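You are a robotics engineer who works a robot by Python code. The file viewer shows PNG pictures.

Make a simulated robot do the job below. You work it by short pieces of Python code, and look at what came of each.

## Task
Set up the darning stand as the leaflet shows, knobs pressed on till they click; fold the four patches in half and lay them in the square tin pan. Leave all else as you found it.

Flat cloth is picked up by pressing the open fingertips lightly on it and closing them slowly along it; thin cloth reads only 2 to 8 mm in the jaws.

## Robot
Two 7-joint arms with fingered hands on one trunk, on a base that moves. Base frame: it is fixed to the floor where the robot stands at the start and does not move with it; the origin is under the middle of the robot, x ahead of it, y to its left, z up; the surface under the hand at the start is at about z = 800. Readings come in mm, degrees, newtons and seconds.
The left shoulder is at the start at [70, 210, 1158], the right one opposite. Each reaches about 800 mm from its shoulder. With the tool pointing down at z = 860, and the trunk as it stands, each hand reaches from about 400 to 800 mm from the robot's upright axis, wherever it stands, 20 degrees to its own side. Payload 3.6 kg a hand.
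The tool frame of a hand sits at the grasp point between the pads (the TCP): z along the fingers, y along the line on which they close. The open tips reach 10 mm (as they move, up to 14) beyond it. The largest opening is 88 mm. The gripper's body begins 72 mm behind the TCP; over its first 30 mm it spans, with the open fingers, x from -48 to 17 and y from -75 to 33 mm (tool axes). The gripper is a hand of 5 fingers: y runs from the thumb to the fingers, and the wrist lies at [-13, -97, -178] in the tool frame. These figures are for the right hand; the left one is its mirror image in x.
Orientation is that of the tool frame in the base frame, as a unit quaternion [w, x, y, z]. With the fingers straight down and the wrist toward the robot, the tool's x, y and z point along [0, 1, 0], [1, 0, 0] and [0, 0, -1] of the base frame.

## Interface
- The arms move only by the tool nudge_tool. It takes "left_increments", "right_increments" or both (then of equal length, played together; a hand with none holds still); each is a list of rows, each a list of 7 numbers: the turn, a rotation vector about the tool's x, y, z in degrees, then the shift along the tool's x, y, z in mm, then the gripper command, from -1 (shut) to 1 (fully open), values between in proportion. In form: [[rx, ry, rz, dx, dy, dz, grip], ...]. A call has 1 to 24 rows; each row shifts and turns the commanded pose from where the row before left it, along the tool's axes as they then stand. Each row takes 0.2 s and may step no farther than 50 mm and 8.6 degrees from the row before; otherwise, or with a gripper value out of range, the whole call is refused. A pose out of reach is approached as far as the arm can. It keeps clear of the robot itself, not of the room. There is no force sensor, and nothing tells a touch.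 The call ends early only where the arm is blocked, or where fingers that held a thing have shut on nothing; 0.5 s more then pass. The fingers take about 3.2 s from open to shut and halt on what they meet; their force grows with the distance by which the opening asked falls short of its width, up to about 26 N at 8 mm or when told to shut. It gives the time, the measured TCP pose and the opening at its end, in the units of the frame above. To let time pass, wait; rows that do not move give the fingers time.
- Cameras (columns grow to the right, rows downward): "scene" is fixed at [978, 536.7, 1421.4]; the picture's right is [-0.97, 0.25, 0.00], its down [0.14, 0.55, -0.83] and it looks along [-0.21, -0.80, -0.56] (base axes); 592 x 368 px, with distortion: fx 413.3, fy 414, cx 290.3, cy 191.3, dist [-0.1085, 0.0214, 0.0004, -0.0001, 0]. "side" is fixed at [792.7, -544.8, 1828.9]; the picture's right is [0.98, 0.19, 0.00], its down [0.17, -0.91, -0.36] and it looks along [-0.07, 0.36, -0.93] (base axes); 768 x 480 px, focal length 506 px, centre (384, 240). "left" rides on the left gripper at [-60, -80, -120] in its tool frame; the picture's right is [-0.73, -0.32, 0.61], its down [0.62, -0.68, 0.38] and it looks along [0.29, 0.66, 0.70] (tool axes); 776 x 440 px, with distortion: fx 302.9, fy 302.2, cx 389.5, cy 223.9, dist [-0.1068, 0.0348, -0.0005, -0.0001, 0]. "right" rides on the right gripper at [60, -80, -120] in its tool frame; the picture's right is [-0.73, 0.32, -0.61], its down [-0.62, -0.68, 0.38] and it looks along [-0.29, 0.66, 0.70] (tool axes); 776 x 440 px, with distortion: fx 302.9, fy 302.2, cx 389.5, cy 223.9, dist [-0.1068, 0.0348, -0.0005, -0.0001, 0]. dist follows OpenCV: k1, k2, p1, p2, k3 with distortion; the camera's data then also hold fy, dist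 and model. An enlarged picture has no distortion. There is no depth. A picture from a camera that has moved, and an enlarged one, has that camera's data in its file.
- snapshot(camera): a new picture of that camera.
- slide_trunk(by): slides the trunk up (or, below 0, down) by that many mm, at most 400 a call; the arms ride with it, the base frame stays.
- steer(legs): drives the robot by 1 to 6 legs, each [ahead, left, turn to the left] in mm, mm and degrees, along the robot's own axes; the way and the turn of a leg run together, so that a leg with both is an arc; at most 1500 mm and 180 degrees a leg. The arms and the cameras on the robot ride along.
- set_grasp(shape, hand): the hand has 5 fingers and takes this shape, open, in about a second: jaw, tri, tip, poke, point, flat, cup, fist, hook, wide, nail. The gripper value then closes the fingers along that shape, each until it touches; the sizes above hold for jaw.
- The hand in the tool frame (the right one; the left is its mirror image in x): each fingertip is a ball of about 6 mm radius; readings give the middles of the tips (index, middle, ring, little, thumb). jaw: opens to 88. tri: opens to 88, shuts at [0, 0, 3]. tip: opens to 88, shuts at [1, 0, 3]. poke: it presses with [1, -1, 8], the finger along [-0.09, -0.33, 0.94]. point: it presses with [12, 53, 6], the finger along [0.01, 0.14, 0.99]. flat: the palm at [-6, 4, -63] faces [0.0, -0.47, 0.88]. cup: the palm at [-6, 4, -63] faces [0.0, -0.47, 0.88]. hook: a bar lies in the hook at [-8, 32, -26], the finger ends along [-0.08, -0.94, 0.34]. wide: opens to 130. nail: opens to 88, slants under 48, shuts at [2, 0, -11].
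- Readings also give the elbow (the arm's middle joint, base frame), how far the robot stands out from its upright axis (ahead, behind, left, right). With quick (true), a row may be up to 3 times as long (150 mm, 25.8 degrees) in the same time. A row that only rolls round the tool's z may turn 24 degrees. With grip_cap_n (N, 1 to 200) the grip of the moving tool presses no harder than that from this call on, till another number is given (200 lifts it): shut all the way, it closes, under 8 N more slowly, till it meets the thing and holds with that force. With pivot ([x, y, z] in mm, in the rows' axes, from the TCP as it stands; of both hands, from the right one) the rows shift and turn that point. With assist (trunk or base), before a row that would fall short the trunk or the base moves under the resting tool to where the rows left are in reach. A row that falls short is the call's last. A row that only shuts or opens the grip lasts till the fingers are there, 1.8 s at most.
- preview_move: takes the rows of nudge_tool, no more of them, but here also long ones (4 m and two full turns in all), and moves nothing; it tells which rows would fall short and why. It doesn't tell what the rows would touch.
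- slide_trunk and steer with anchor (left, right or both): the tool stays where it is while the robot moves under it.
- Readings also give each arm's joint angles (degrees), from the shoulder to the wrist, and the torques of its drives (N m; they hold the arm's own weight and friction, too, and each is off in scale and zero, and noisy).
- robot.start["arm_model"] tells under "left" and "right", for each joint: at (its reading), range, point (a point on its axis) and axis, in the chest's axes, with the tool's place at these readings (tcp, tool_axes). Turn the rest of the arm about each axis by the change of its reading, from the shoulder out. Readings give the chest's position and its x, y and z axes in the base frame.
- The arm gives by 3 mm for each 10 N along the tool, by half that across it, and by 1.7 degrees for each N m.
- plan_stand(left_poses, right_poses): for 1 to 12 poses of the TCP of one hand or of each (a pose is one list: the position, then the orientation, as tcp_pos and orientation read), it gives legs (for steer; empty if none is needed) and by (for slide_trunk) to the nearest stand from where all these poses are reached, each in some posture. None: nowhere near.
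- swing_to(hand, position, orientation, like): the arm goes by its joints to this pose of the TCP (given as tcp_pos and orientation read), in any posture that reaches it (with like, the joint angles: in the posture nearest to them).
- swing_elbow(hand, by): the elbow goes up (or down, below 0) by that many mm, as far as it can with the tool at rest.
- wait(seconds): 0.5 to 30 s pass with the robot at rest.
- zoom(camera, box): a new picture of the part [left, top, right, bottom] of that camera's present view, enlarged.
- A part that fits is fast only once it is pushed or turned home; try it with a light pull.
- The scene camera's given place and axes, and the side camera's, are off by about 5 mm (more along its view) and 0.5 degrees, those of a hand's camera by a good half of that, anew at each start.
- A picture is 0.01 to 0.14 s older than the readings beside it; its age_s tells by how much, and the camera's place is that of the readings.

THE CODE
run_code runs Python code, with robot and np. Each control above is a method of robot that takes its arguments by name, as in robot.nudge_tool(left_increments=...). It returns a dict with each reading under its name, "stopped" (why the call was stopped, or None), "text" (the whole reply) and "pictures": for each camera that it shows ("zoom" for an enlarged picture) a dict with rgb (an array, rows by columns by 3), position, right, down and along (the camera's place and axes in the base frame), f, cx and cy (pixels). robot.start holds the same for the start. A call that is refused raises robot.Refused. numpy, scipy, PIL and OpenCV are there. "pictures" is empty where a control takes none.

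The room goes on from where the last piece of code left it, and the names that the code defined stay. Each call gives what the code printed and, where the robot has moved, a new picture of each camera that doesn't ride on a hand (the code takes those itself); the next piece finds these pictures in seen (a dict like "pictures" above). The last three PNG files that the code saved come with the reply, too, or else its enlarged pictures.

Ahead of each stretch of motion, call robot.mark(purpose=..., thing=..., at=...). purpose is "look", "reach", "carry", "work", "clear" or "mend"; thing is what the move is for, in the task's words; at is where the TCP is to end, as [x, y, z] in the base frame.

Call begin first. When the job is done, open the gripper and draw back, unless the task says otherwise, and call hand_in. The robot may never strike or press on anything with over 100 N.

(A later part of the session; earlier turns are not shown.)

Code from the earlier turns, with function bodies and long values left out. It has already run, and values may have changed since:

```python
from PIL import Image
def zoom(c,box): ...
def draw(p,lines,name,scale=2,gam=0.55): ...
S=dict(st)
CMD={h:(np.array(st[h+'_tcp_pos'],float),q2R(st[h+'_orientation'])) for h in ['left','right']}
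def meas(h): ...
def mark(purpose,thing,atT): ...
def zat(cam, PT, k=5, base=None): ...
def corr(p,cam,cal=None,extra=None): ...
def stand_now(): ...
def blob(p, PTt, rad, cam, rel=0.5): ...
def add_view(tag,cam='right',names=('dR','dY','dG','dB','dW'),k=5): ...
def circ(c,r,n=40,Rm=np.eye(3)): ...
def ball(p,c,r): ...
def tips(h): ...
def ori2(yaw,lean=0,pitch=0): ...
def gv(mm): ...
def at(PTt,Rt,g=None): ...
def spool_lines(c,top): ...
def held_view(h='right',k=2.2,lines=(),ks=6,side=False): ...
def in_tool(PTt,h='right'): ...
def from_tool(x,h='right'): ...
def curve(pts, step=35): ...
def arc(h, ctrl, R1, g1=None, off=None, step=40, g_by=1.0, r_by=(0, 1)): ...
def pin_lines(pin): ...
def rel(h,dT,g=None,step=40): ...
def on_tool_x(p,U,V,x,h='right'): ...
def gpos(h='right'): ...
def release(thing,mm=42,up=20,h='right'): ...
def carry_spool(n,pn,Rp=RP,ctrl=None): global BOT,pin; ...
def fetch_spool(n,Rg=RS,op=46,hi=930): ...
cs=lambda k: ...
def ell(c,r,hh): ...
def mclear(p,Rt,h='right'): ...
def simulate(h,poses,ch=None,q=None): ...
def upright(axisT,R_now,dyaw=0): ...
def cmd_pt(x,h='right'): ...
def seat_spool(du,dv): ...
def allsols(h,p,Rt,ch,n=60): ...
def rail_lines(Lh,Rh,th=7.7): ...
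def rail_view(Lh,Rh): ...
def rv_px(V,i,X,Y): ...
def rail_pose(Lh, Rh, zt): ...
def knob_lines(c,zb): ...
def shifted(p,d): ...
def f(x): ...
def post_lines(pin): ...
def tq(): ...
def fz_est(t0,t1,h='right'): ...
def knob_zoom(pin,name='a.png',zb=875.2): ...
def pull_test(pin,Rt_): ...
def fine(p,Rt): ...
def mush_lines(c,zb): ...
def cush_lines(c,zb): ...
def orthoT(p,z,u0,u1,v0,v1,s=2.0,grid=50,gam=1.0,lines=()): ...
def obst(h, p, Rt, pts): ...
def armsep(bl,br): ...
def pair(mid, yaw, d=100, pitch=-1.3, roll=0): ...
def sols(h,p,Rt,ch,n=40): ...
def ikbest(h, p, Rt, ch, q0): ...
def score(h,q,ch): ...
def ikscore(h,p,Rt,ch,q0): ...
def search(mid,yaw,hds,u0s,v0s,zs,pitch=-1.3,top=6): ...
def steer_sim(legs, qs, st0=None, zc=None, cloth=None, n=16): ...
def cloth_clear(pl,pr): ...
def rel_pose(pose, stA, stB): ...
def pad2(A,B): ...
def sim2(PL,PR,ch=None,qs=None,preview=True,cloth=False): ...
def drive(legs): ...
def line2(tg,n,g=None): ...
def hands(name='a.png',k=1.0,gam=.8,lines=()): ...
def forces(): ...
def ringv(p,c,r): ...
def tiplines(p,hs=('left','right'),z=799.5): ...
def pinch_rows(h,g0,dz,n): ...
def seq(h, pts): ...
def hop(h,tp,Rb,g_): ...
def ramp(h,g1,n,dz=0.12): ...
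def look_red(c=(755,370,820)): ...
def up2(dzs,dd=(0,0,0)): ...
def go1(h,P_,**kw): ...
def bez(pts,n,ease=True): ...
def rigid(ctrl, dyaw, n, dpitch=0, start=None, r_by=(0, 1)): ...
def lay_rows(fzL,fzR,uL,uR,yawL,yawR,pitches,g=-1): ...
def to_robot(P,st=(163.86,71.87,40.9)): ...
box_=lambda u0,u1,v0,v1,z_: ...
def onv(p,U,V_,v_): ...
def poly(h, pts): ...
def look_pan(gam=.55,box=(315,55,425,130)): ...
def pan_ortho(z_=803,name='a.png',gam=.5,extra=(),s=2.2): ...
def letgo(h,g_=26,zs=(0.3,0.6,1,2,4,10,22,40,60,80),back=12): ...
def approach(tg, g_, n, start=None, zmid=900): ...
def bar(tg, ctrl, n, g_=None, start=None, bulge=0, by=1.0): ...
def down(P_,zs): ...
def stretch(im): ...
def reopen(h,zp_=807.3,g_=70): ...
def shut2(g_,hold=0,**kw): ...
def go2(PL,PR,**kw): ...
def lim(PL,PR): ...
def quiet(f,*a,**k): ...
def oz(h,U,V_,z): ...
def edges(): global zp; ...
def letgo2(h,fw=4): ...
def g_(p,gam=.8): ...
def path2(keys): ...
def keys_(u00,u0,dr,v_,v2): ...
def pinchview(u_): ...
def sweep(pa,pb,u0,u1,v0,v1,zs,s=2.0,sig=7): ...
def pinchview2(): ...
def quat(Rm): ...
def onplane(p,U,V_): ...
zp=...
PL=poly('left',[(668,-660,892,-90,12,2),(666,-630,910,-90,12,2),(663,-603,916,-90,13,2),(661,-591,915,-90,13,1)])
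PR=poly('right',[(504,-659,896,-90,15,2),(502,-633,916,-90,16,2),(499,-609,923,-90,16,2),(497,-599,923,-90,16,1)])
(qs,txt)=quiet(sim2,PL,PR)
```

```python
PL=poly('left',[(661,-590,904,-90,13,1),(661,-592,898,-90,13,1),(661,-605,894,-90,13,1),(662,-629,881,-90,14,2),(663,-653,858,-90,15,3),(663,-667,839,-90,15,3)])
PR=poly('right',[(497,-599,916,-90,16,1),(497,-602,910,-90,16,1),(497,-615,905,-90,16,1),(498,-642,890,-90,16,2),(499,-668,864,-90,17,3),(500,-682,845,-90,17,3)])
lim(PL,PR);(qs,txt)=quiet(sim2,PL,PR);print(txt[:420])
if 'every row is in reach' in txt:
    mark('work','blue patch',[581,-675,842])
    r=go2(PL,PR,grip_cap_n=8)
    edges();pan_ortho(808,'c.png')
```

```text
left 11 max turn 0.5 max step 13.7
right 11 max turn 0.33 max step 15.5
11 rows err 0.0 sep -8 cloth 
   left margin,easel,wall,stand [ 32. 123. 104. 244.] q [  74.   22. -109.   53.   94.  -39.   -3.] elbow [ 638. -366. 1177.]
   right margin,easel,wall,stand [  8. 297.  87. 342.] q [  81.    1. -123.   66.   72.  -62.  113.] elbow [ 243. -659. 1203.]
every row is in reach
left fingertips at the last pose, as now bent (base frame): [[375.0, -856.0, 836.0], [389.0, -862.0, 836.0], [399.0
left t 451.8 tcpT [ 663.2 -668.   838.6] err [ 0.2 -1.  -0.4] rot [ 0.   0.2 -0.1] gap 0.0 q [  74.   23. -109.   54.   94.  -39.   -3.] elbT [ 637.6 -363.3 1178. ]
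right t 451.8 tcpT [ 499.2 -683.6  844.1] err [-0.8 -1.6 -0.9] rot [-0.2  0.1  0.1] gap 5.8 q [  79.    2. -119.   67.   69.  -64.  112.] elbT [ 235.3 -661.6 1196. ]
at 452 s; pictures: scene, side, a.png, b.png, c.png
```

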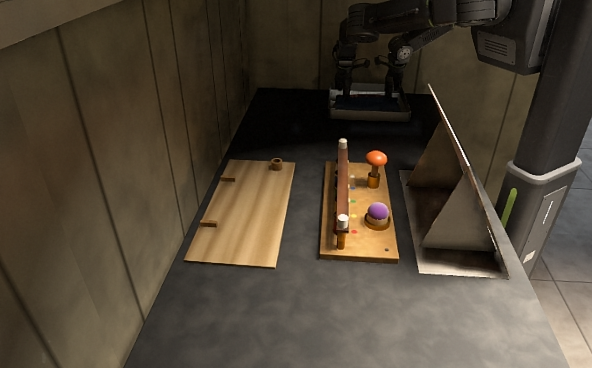

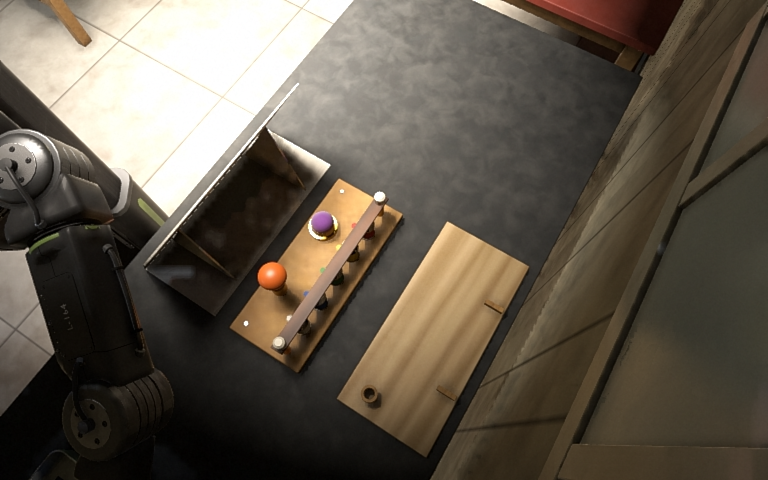

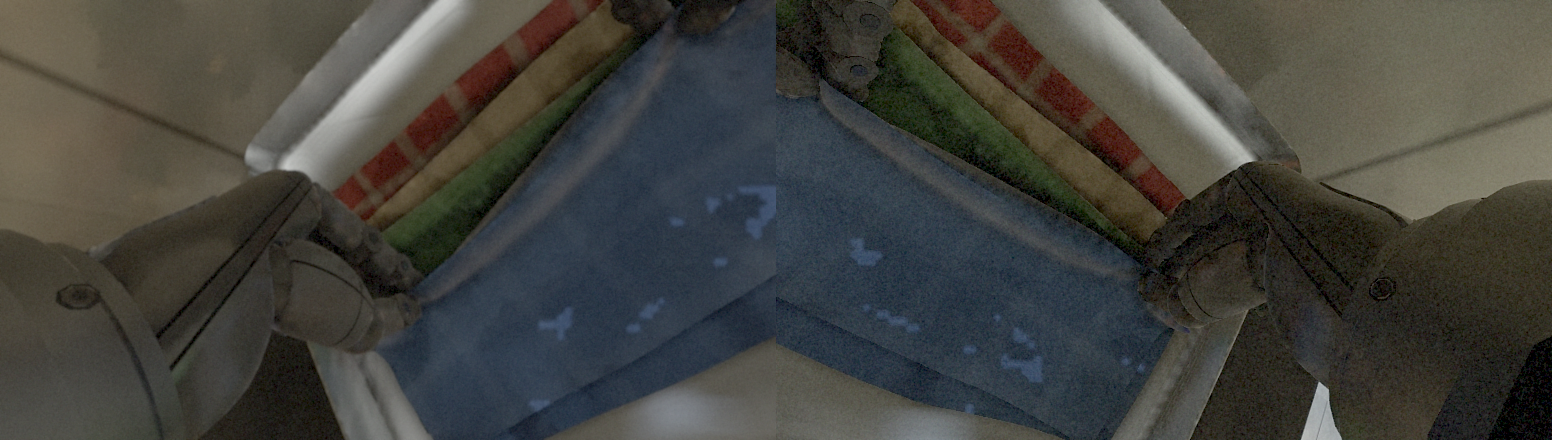

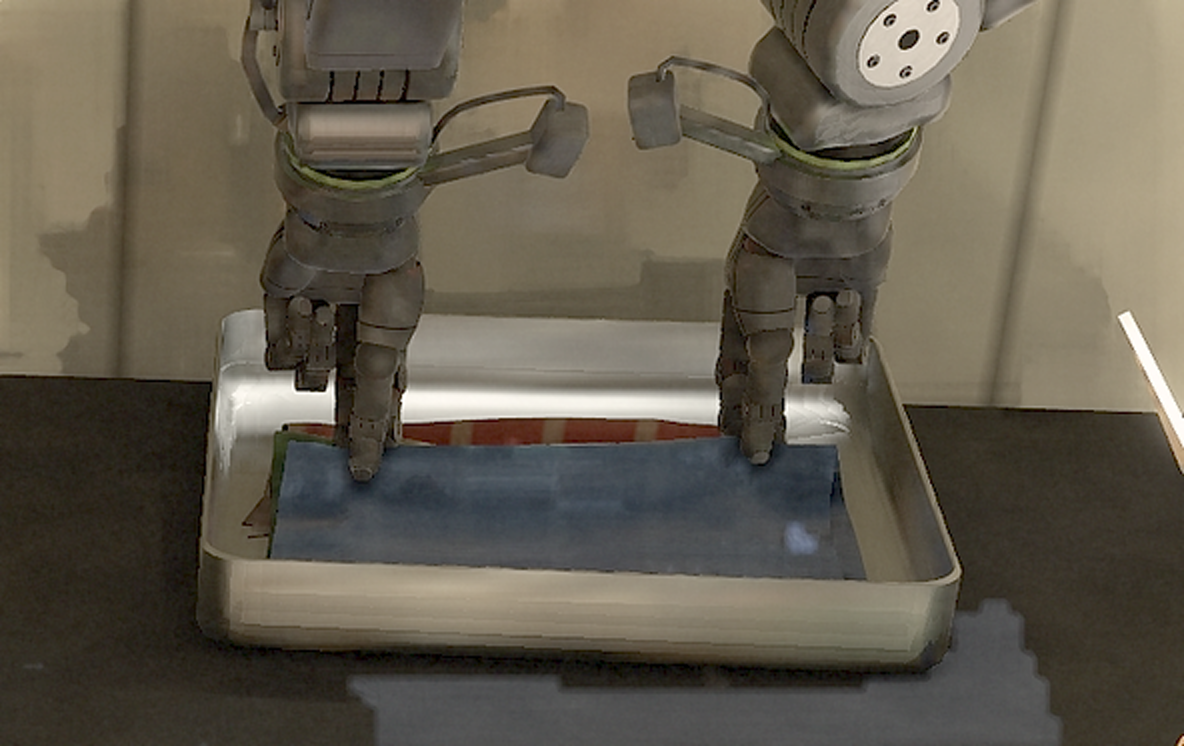

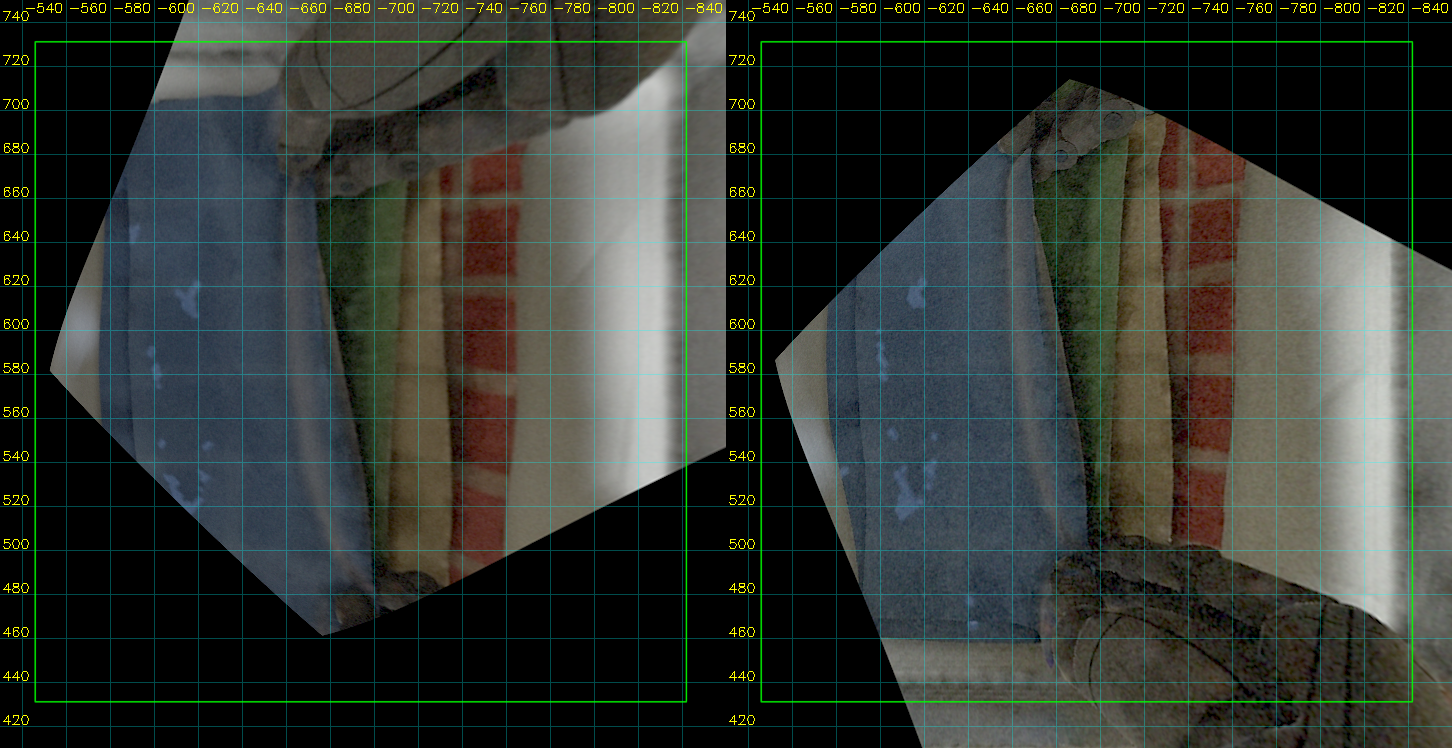

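```python
PL=poly('left',[(663,-681,839,-90,15,3)]);PR=poly('right',[(500,-689,845,-90,17,3)])
mark('work','blue patch',[581,-685,842])
r=go2(PL,PR,grip_cap_n=8)
PL,PR=letgo2('left'),letgo2('right')
(qs,txt)=quiet(sim2,PL,PR);print(txt[:420])
if 'every row is in reach' in txt and not r.get('stopped'):
    mark('clear','blue patch',[581,-667,922])
    r=go2(PL,PR,grip_cap_n=8)
edges();pan_ortho(812,'c.png')
```

```text
left t 452.8 tcpT [ 663.6 -681.7  838.4] err [ 0.6 -0.7 -0.6] rot [ 0.   0.3 -0.1] gap 0.0 q [  73.   20. -107.   47.   96.  -40.   -7.] elbT [ 624.1 -375.9 1172. ]
right t 452.8 tcpT [ 498.7 -690.1  844.4] err [-1.3 -1.1 -0.6] rot [-0.2  0.2  0.2] gap 5.8 q [  79.    2. -119.   66.   69.  -64.  111.] elbT [ 233.4 -662.3 1196. ]
10 rows err 0.0 sep -11 cloth 
   left margin,easel,wall,stand [ 36. 121.  86. 244.] q [  84.   29. -110.   68.   91.  -45.    5.] elbow [ 666. -345. 1228.]
   right margin,easel,wall,stand [  9. 374.  76. 413.] q [  88.    6. -115.   79.   73.  -72.  115.] elbow [ 227. -679. 1247.]
every row is in reach
left fingertips at the last pose, as now bent (base frame): [[377.0, -852.0, 916.0], [390.0, -859.0, 916.0], [400.
left t 456.2 tcpT [ 663.1 -663.5  918.7] err [ 0.1 -0.5 -0.3] rot [-0.1  0.1 -0.2] gap 39.6 q [  84.   30. -111.   68.   92.  -44.    5.] elbT [ 664.3 -343.5 1233. ]
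right t 456.2 tcpT [ 498.7 -671.9  923.9] err [-1.3 -0.9 -1.1] rot [0.1 0.1 0.1] gap 38.9 q [  88.    6. -115.   79.   73.  -72.  115.] elbT [ 222.7 -679.2 1248. ]
at 456 s; pictures: scene, side, a.png, b.png, c.png
```

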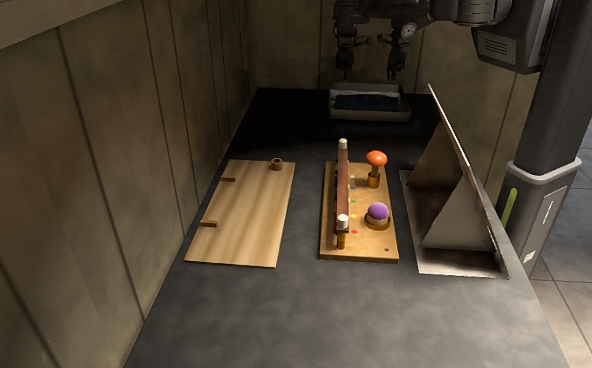

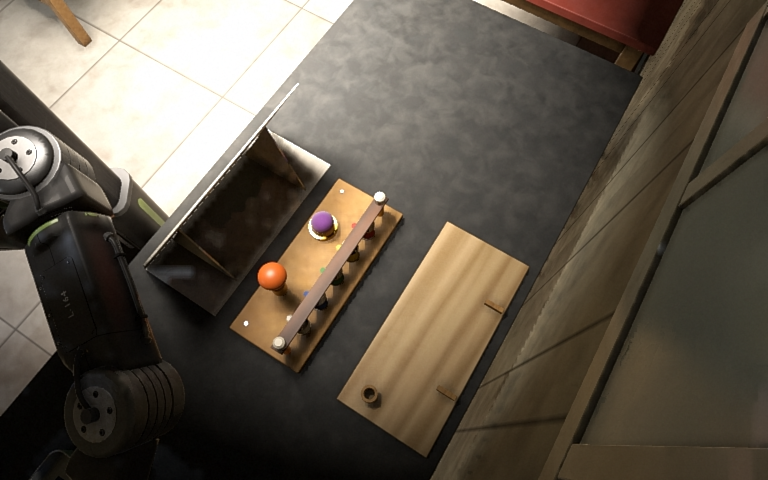

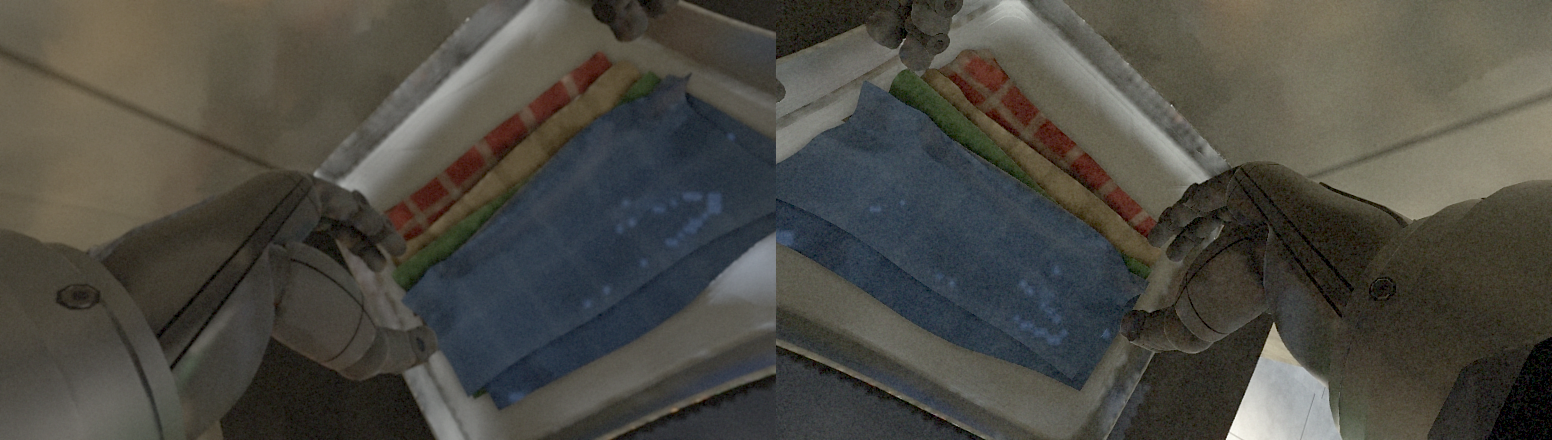

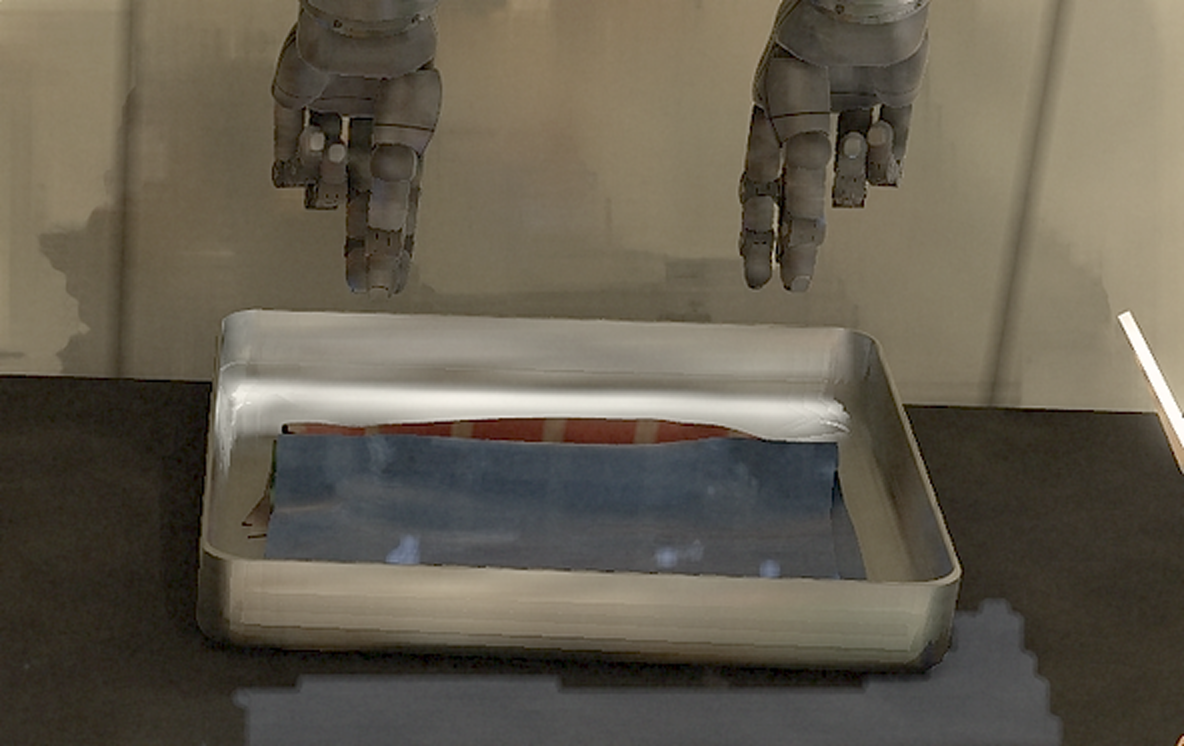

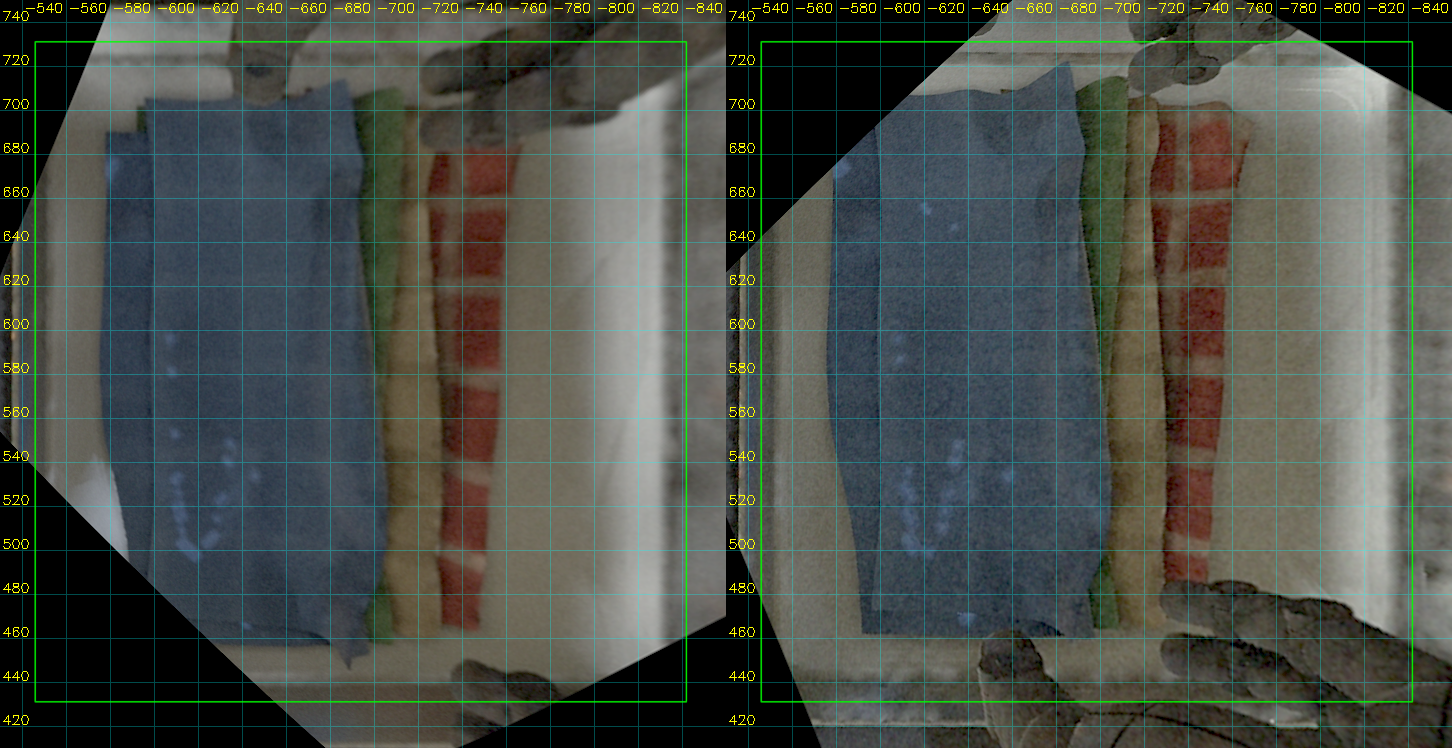

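```python
zl=corr(zat('left',[690,-592,808],4),'left');zr=corr(zat('right',[472,-595,808],4),'right')
a_=orthoT(zl,807,655,735,-640,-560,s=8,grid=10,gam=.55);b_=orthoT(zr,807,435,515,-640,-560,s=8,grid=10,gam=.55)
Image.fromarray(np.hstack([a_,b_])).save('a.png')
print([onv(zp,U/2,V_/2,-688).round() for U,V_ in [(280,437),(560,444),(730,436),(832,443)]])
Z,Cm=sweep(corr(zat('left',[585,-670,820],1.3),'left'),corr(zat('right',[585,-670,820],1.3),'right'),470,700,-790,-560,np.arange(798,856,1.),s=2,sig=7)
print('    ',' '.join('%3d'%f_ for f_ in range(570,780,10)))
for u_ in (660,620,580,540,510):
    print(u_,' ',' '.join('%3d'%round(Z[int((700-u_)*2),int((f_-560)*2)]-800) if Cm[int((700-u_)*2),int((f_-560)*2)]>.3 else '  .' for f_ in range(570,780,10)))
```

```text
[array([ 697., -688.,  835.]), array([ 578., -688.,  836.]), array([ 507., -688.,  841.]), array([ 465., -688.,  840.])]
     570 580 590 600 610 620 630 640 650 660 670 680 690 700 710 720 730 740 750 760 770
660     .   .   .   .   .   .   .   .   .   .   .   .   .   .   .   .   .   .   .  33   .
620     .   .   .   .   .   .   .   .   .   .   .   .   .   .   .   .   .   .   .   .  51
580    21   .   .   .   .   .   .   .   .   .   .   .   .   .   .   .   .   .  35   .  53
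540     .   .   .   .   .   .   .   .   .   .   .   .   .   .   .   .   .  47  31   .  55
510     .   .   .   .   .   .   .   .   .   .   .   .   .   .   .  15   .  43  26  18   .
at 456 s; pictures: a.png
```

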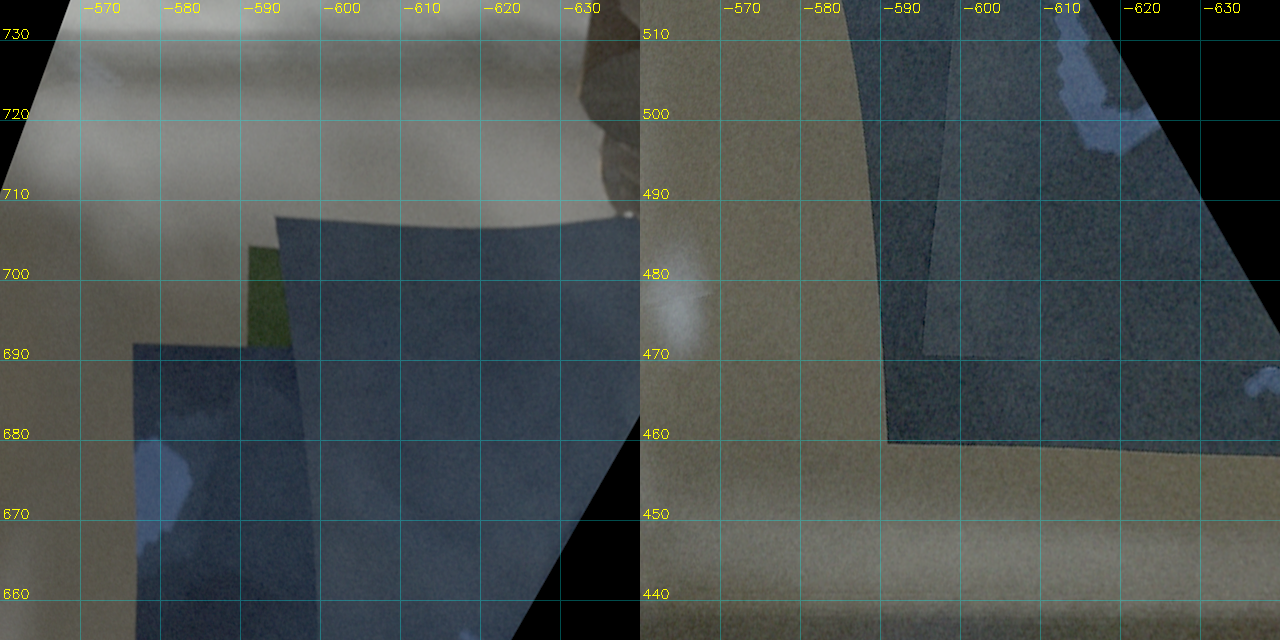

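```python
tg=pair([560,-540,1045],-70,d=108,pitch=12)
PL,PR=bar(tg,[[578,-640,1000]],10,88)
lim(PL,PR);(qs,txt)=quiet(sim2,PL,PR);print(txt[:420])
if 'every row is in reach' in txt:
    mark('clear','blue patch',[560,-540,1045])
    r=go2(PL,PR,grip_cap_n=200)
    print(S['left_finger_gap'],S['right_finger_gap'])
    z1=corr(zoom('scene',[300,70,440,275]),'scene');draw(z1,[],'a.png',scale=2,gam=.7)
    z2=corr(zoom('side',[215,165,425,385]),'side');draw(z2,[],'b.png',scale=1.6,gam=.8)
    pan_ortho(812,'c.png')
```

```text
left 10 max turn 2.56 max step 26.5
right 10 max turn 2.61 max step 20.3
10 rows err 0.0 sep -8 cloth 
   left margin,easel,wall,stand [ 23. 146. 113. 277.] q [ 107.   64. -117.  118.   74.  -58.   44.] elbow [ 710. -165. 1304.]
   right margin,easel,wall,stand [  1. 291.  96. 362.] q [ 104.   10. -109.  111.   74.  -80.  118.] elbow [ 202. -686. 1338.]
every row is in reach
left fingertips at the last pose, as now bent (base frame): [[431.0, -730.0, 1036.0], [446.0, -731.0, 1036.0], [460
left t 458.7 tcpT [ 661.9 -503.3 1045. ] err [ 0.4 -0.2  0. ] rot [-0.1 -0.2 -0. ] gap 83.2 q [ 107.   64. -116.  118.   74.  -58.   44.] elbT [ 707.7 -162.3 1304. ]
right t 458.7 tcpT [ 457.9 -578.5 1044.1] err [-0.6 -1.6 -0.9] rot [-0.  -0.2 -0. ] gap 86.8 q [ 112.    7. -117.  112.   79.  -72.  120.] elbT [ 206.2 -669.4 1374. ]
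83.2 86.8
at 459 s; pictures: scene, side, a.png, b.png, c.png
```

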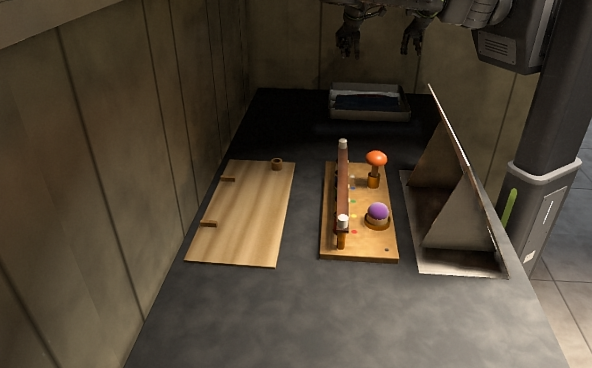

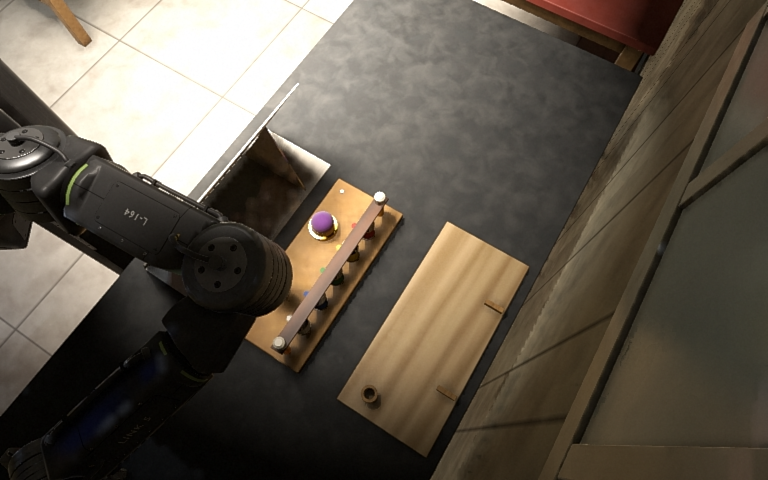

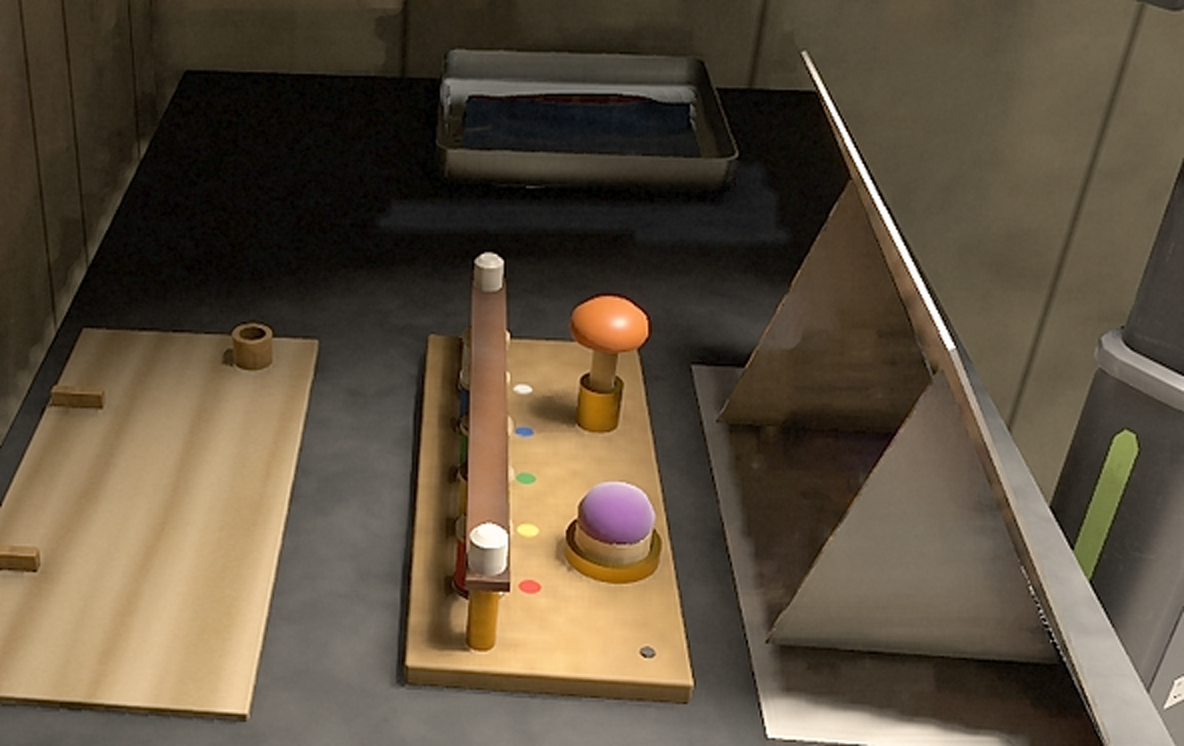

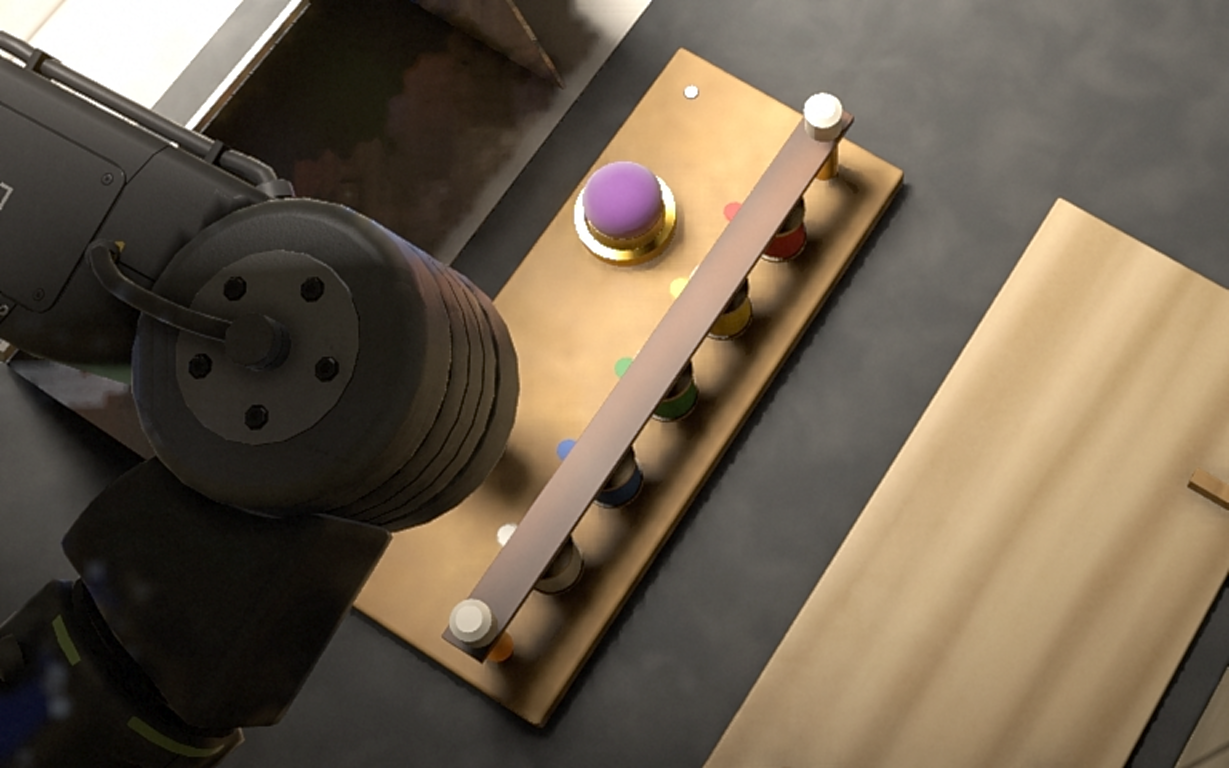

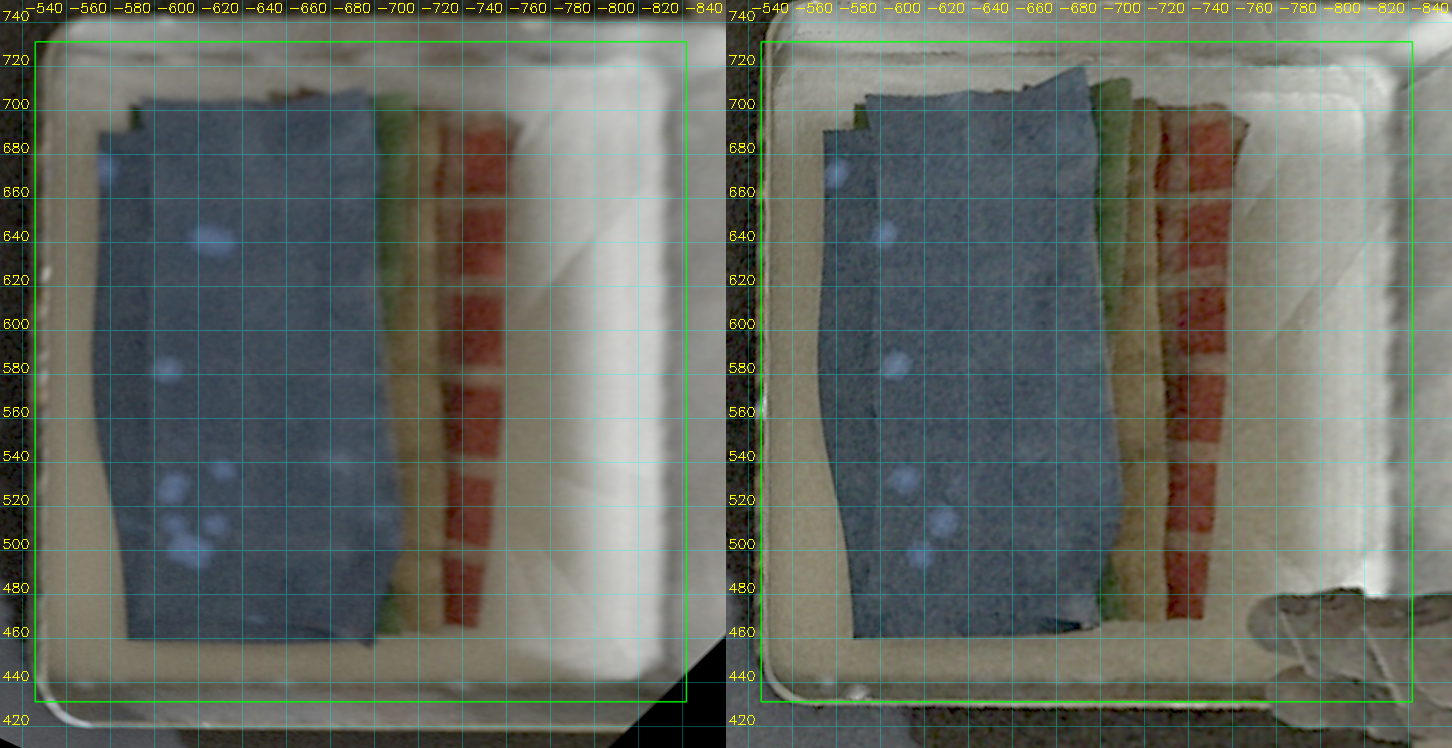

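```python
a0=np.asarray(robot.start['pictures']['scene']['rgb']).astype(np.uint8);a1=np.asarray(robot.snapshot(camera='scene')['pictures']['scene']['rgb']).astype(np.uint8)
b0=np.asarray(robot.start['pictures']['side']['rgb']).astype(np.uint8);b1=np.asarray(robot.snapshot(camera='side')['pictures']['side']['rgb']).astype(np.uint8)
gm=lambda x:(255*(x/255.)**.7).astype(np.uint8)
Image.fromarray(gm(np.hstack([a0,a1]))).save('a.png');Image.fromarray(gm(np.hstack([b0,b1]))).save('b.png')
```

```text
at 459 s; pictures: a.png, b.png
```

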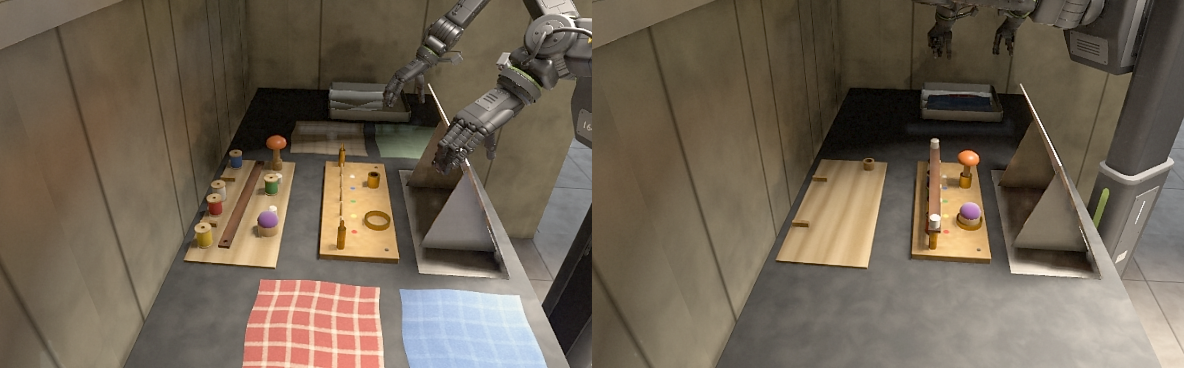

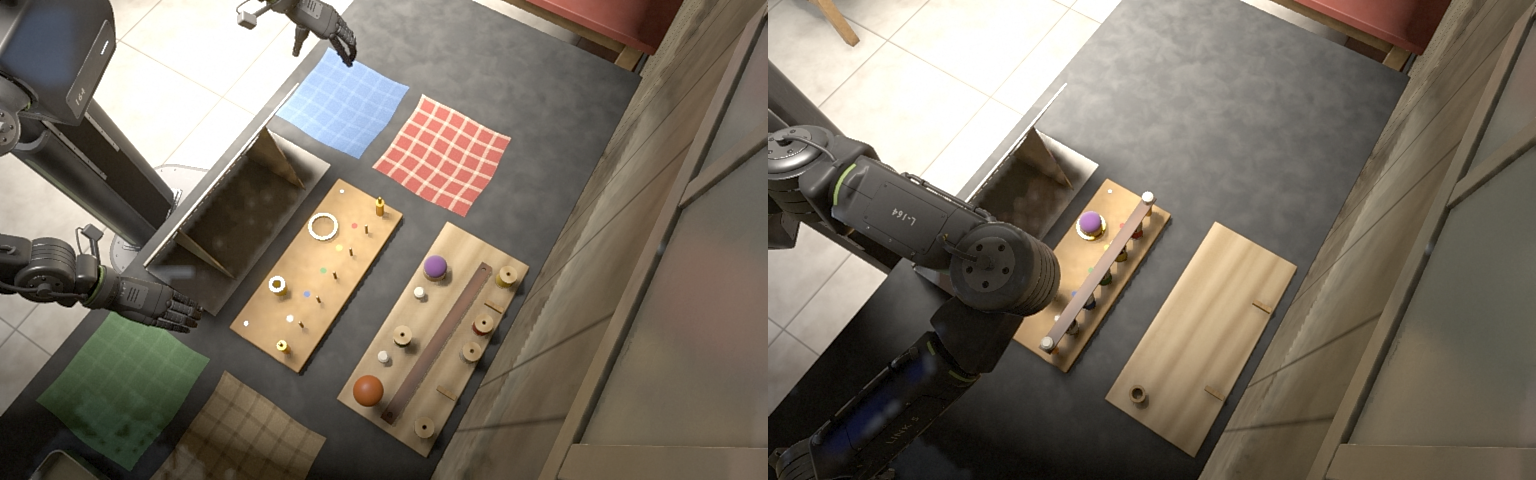

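Request:
hand_in()

```text
Handed in.
```

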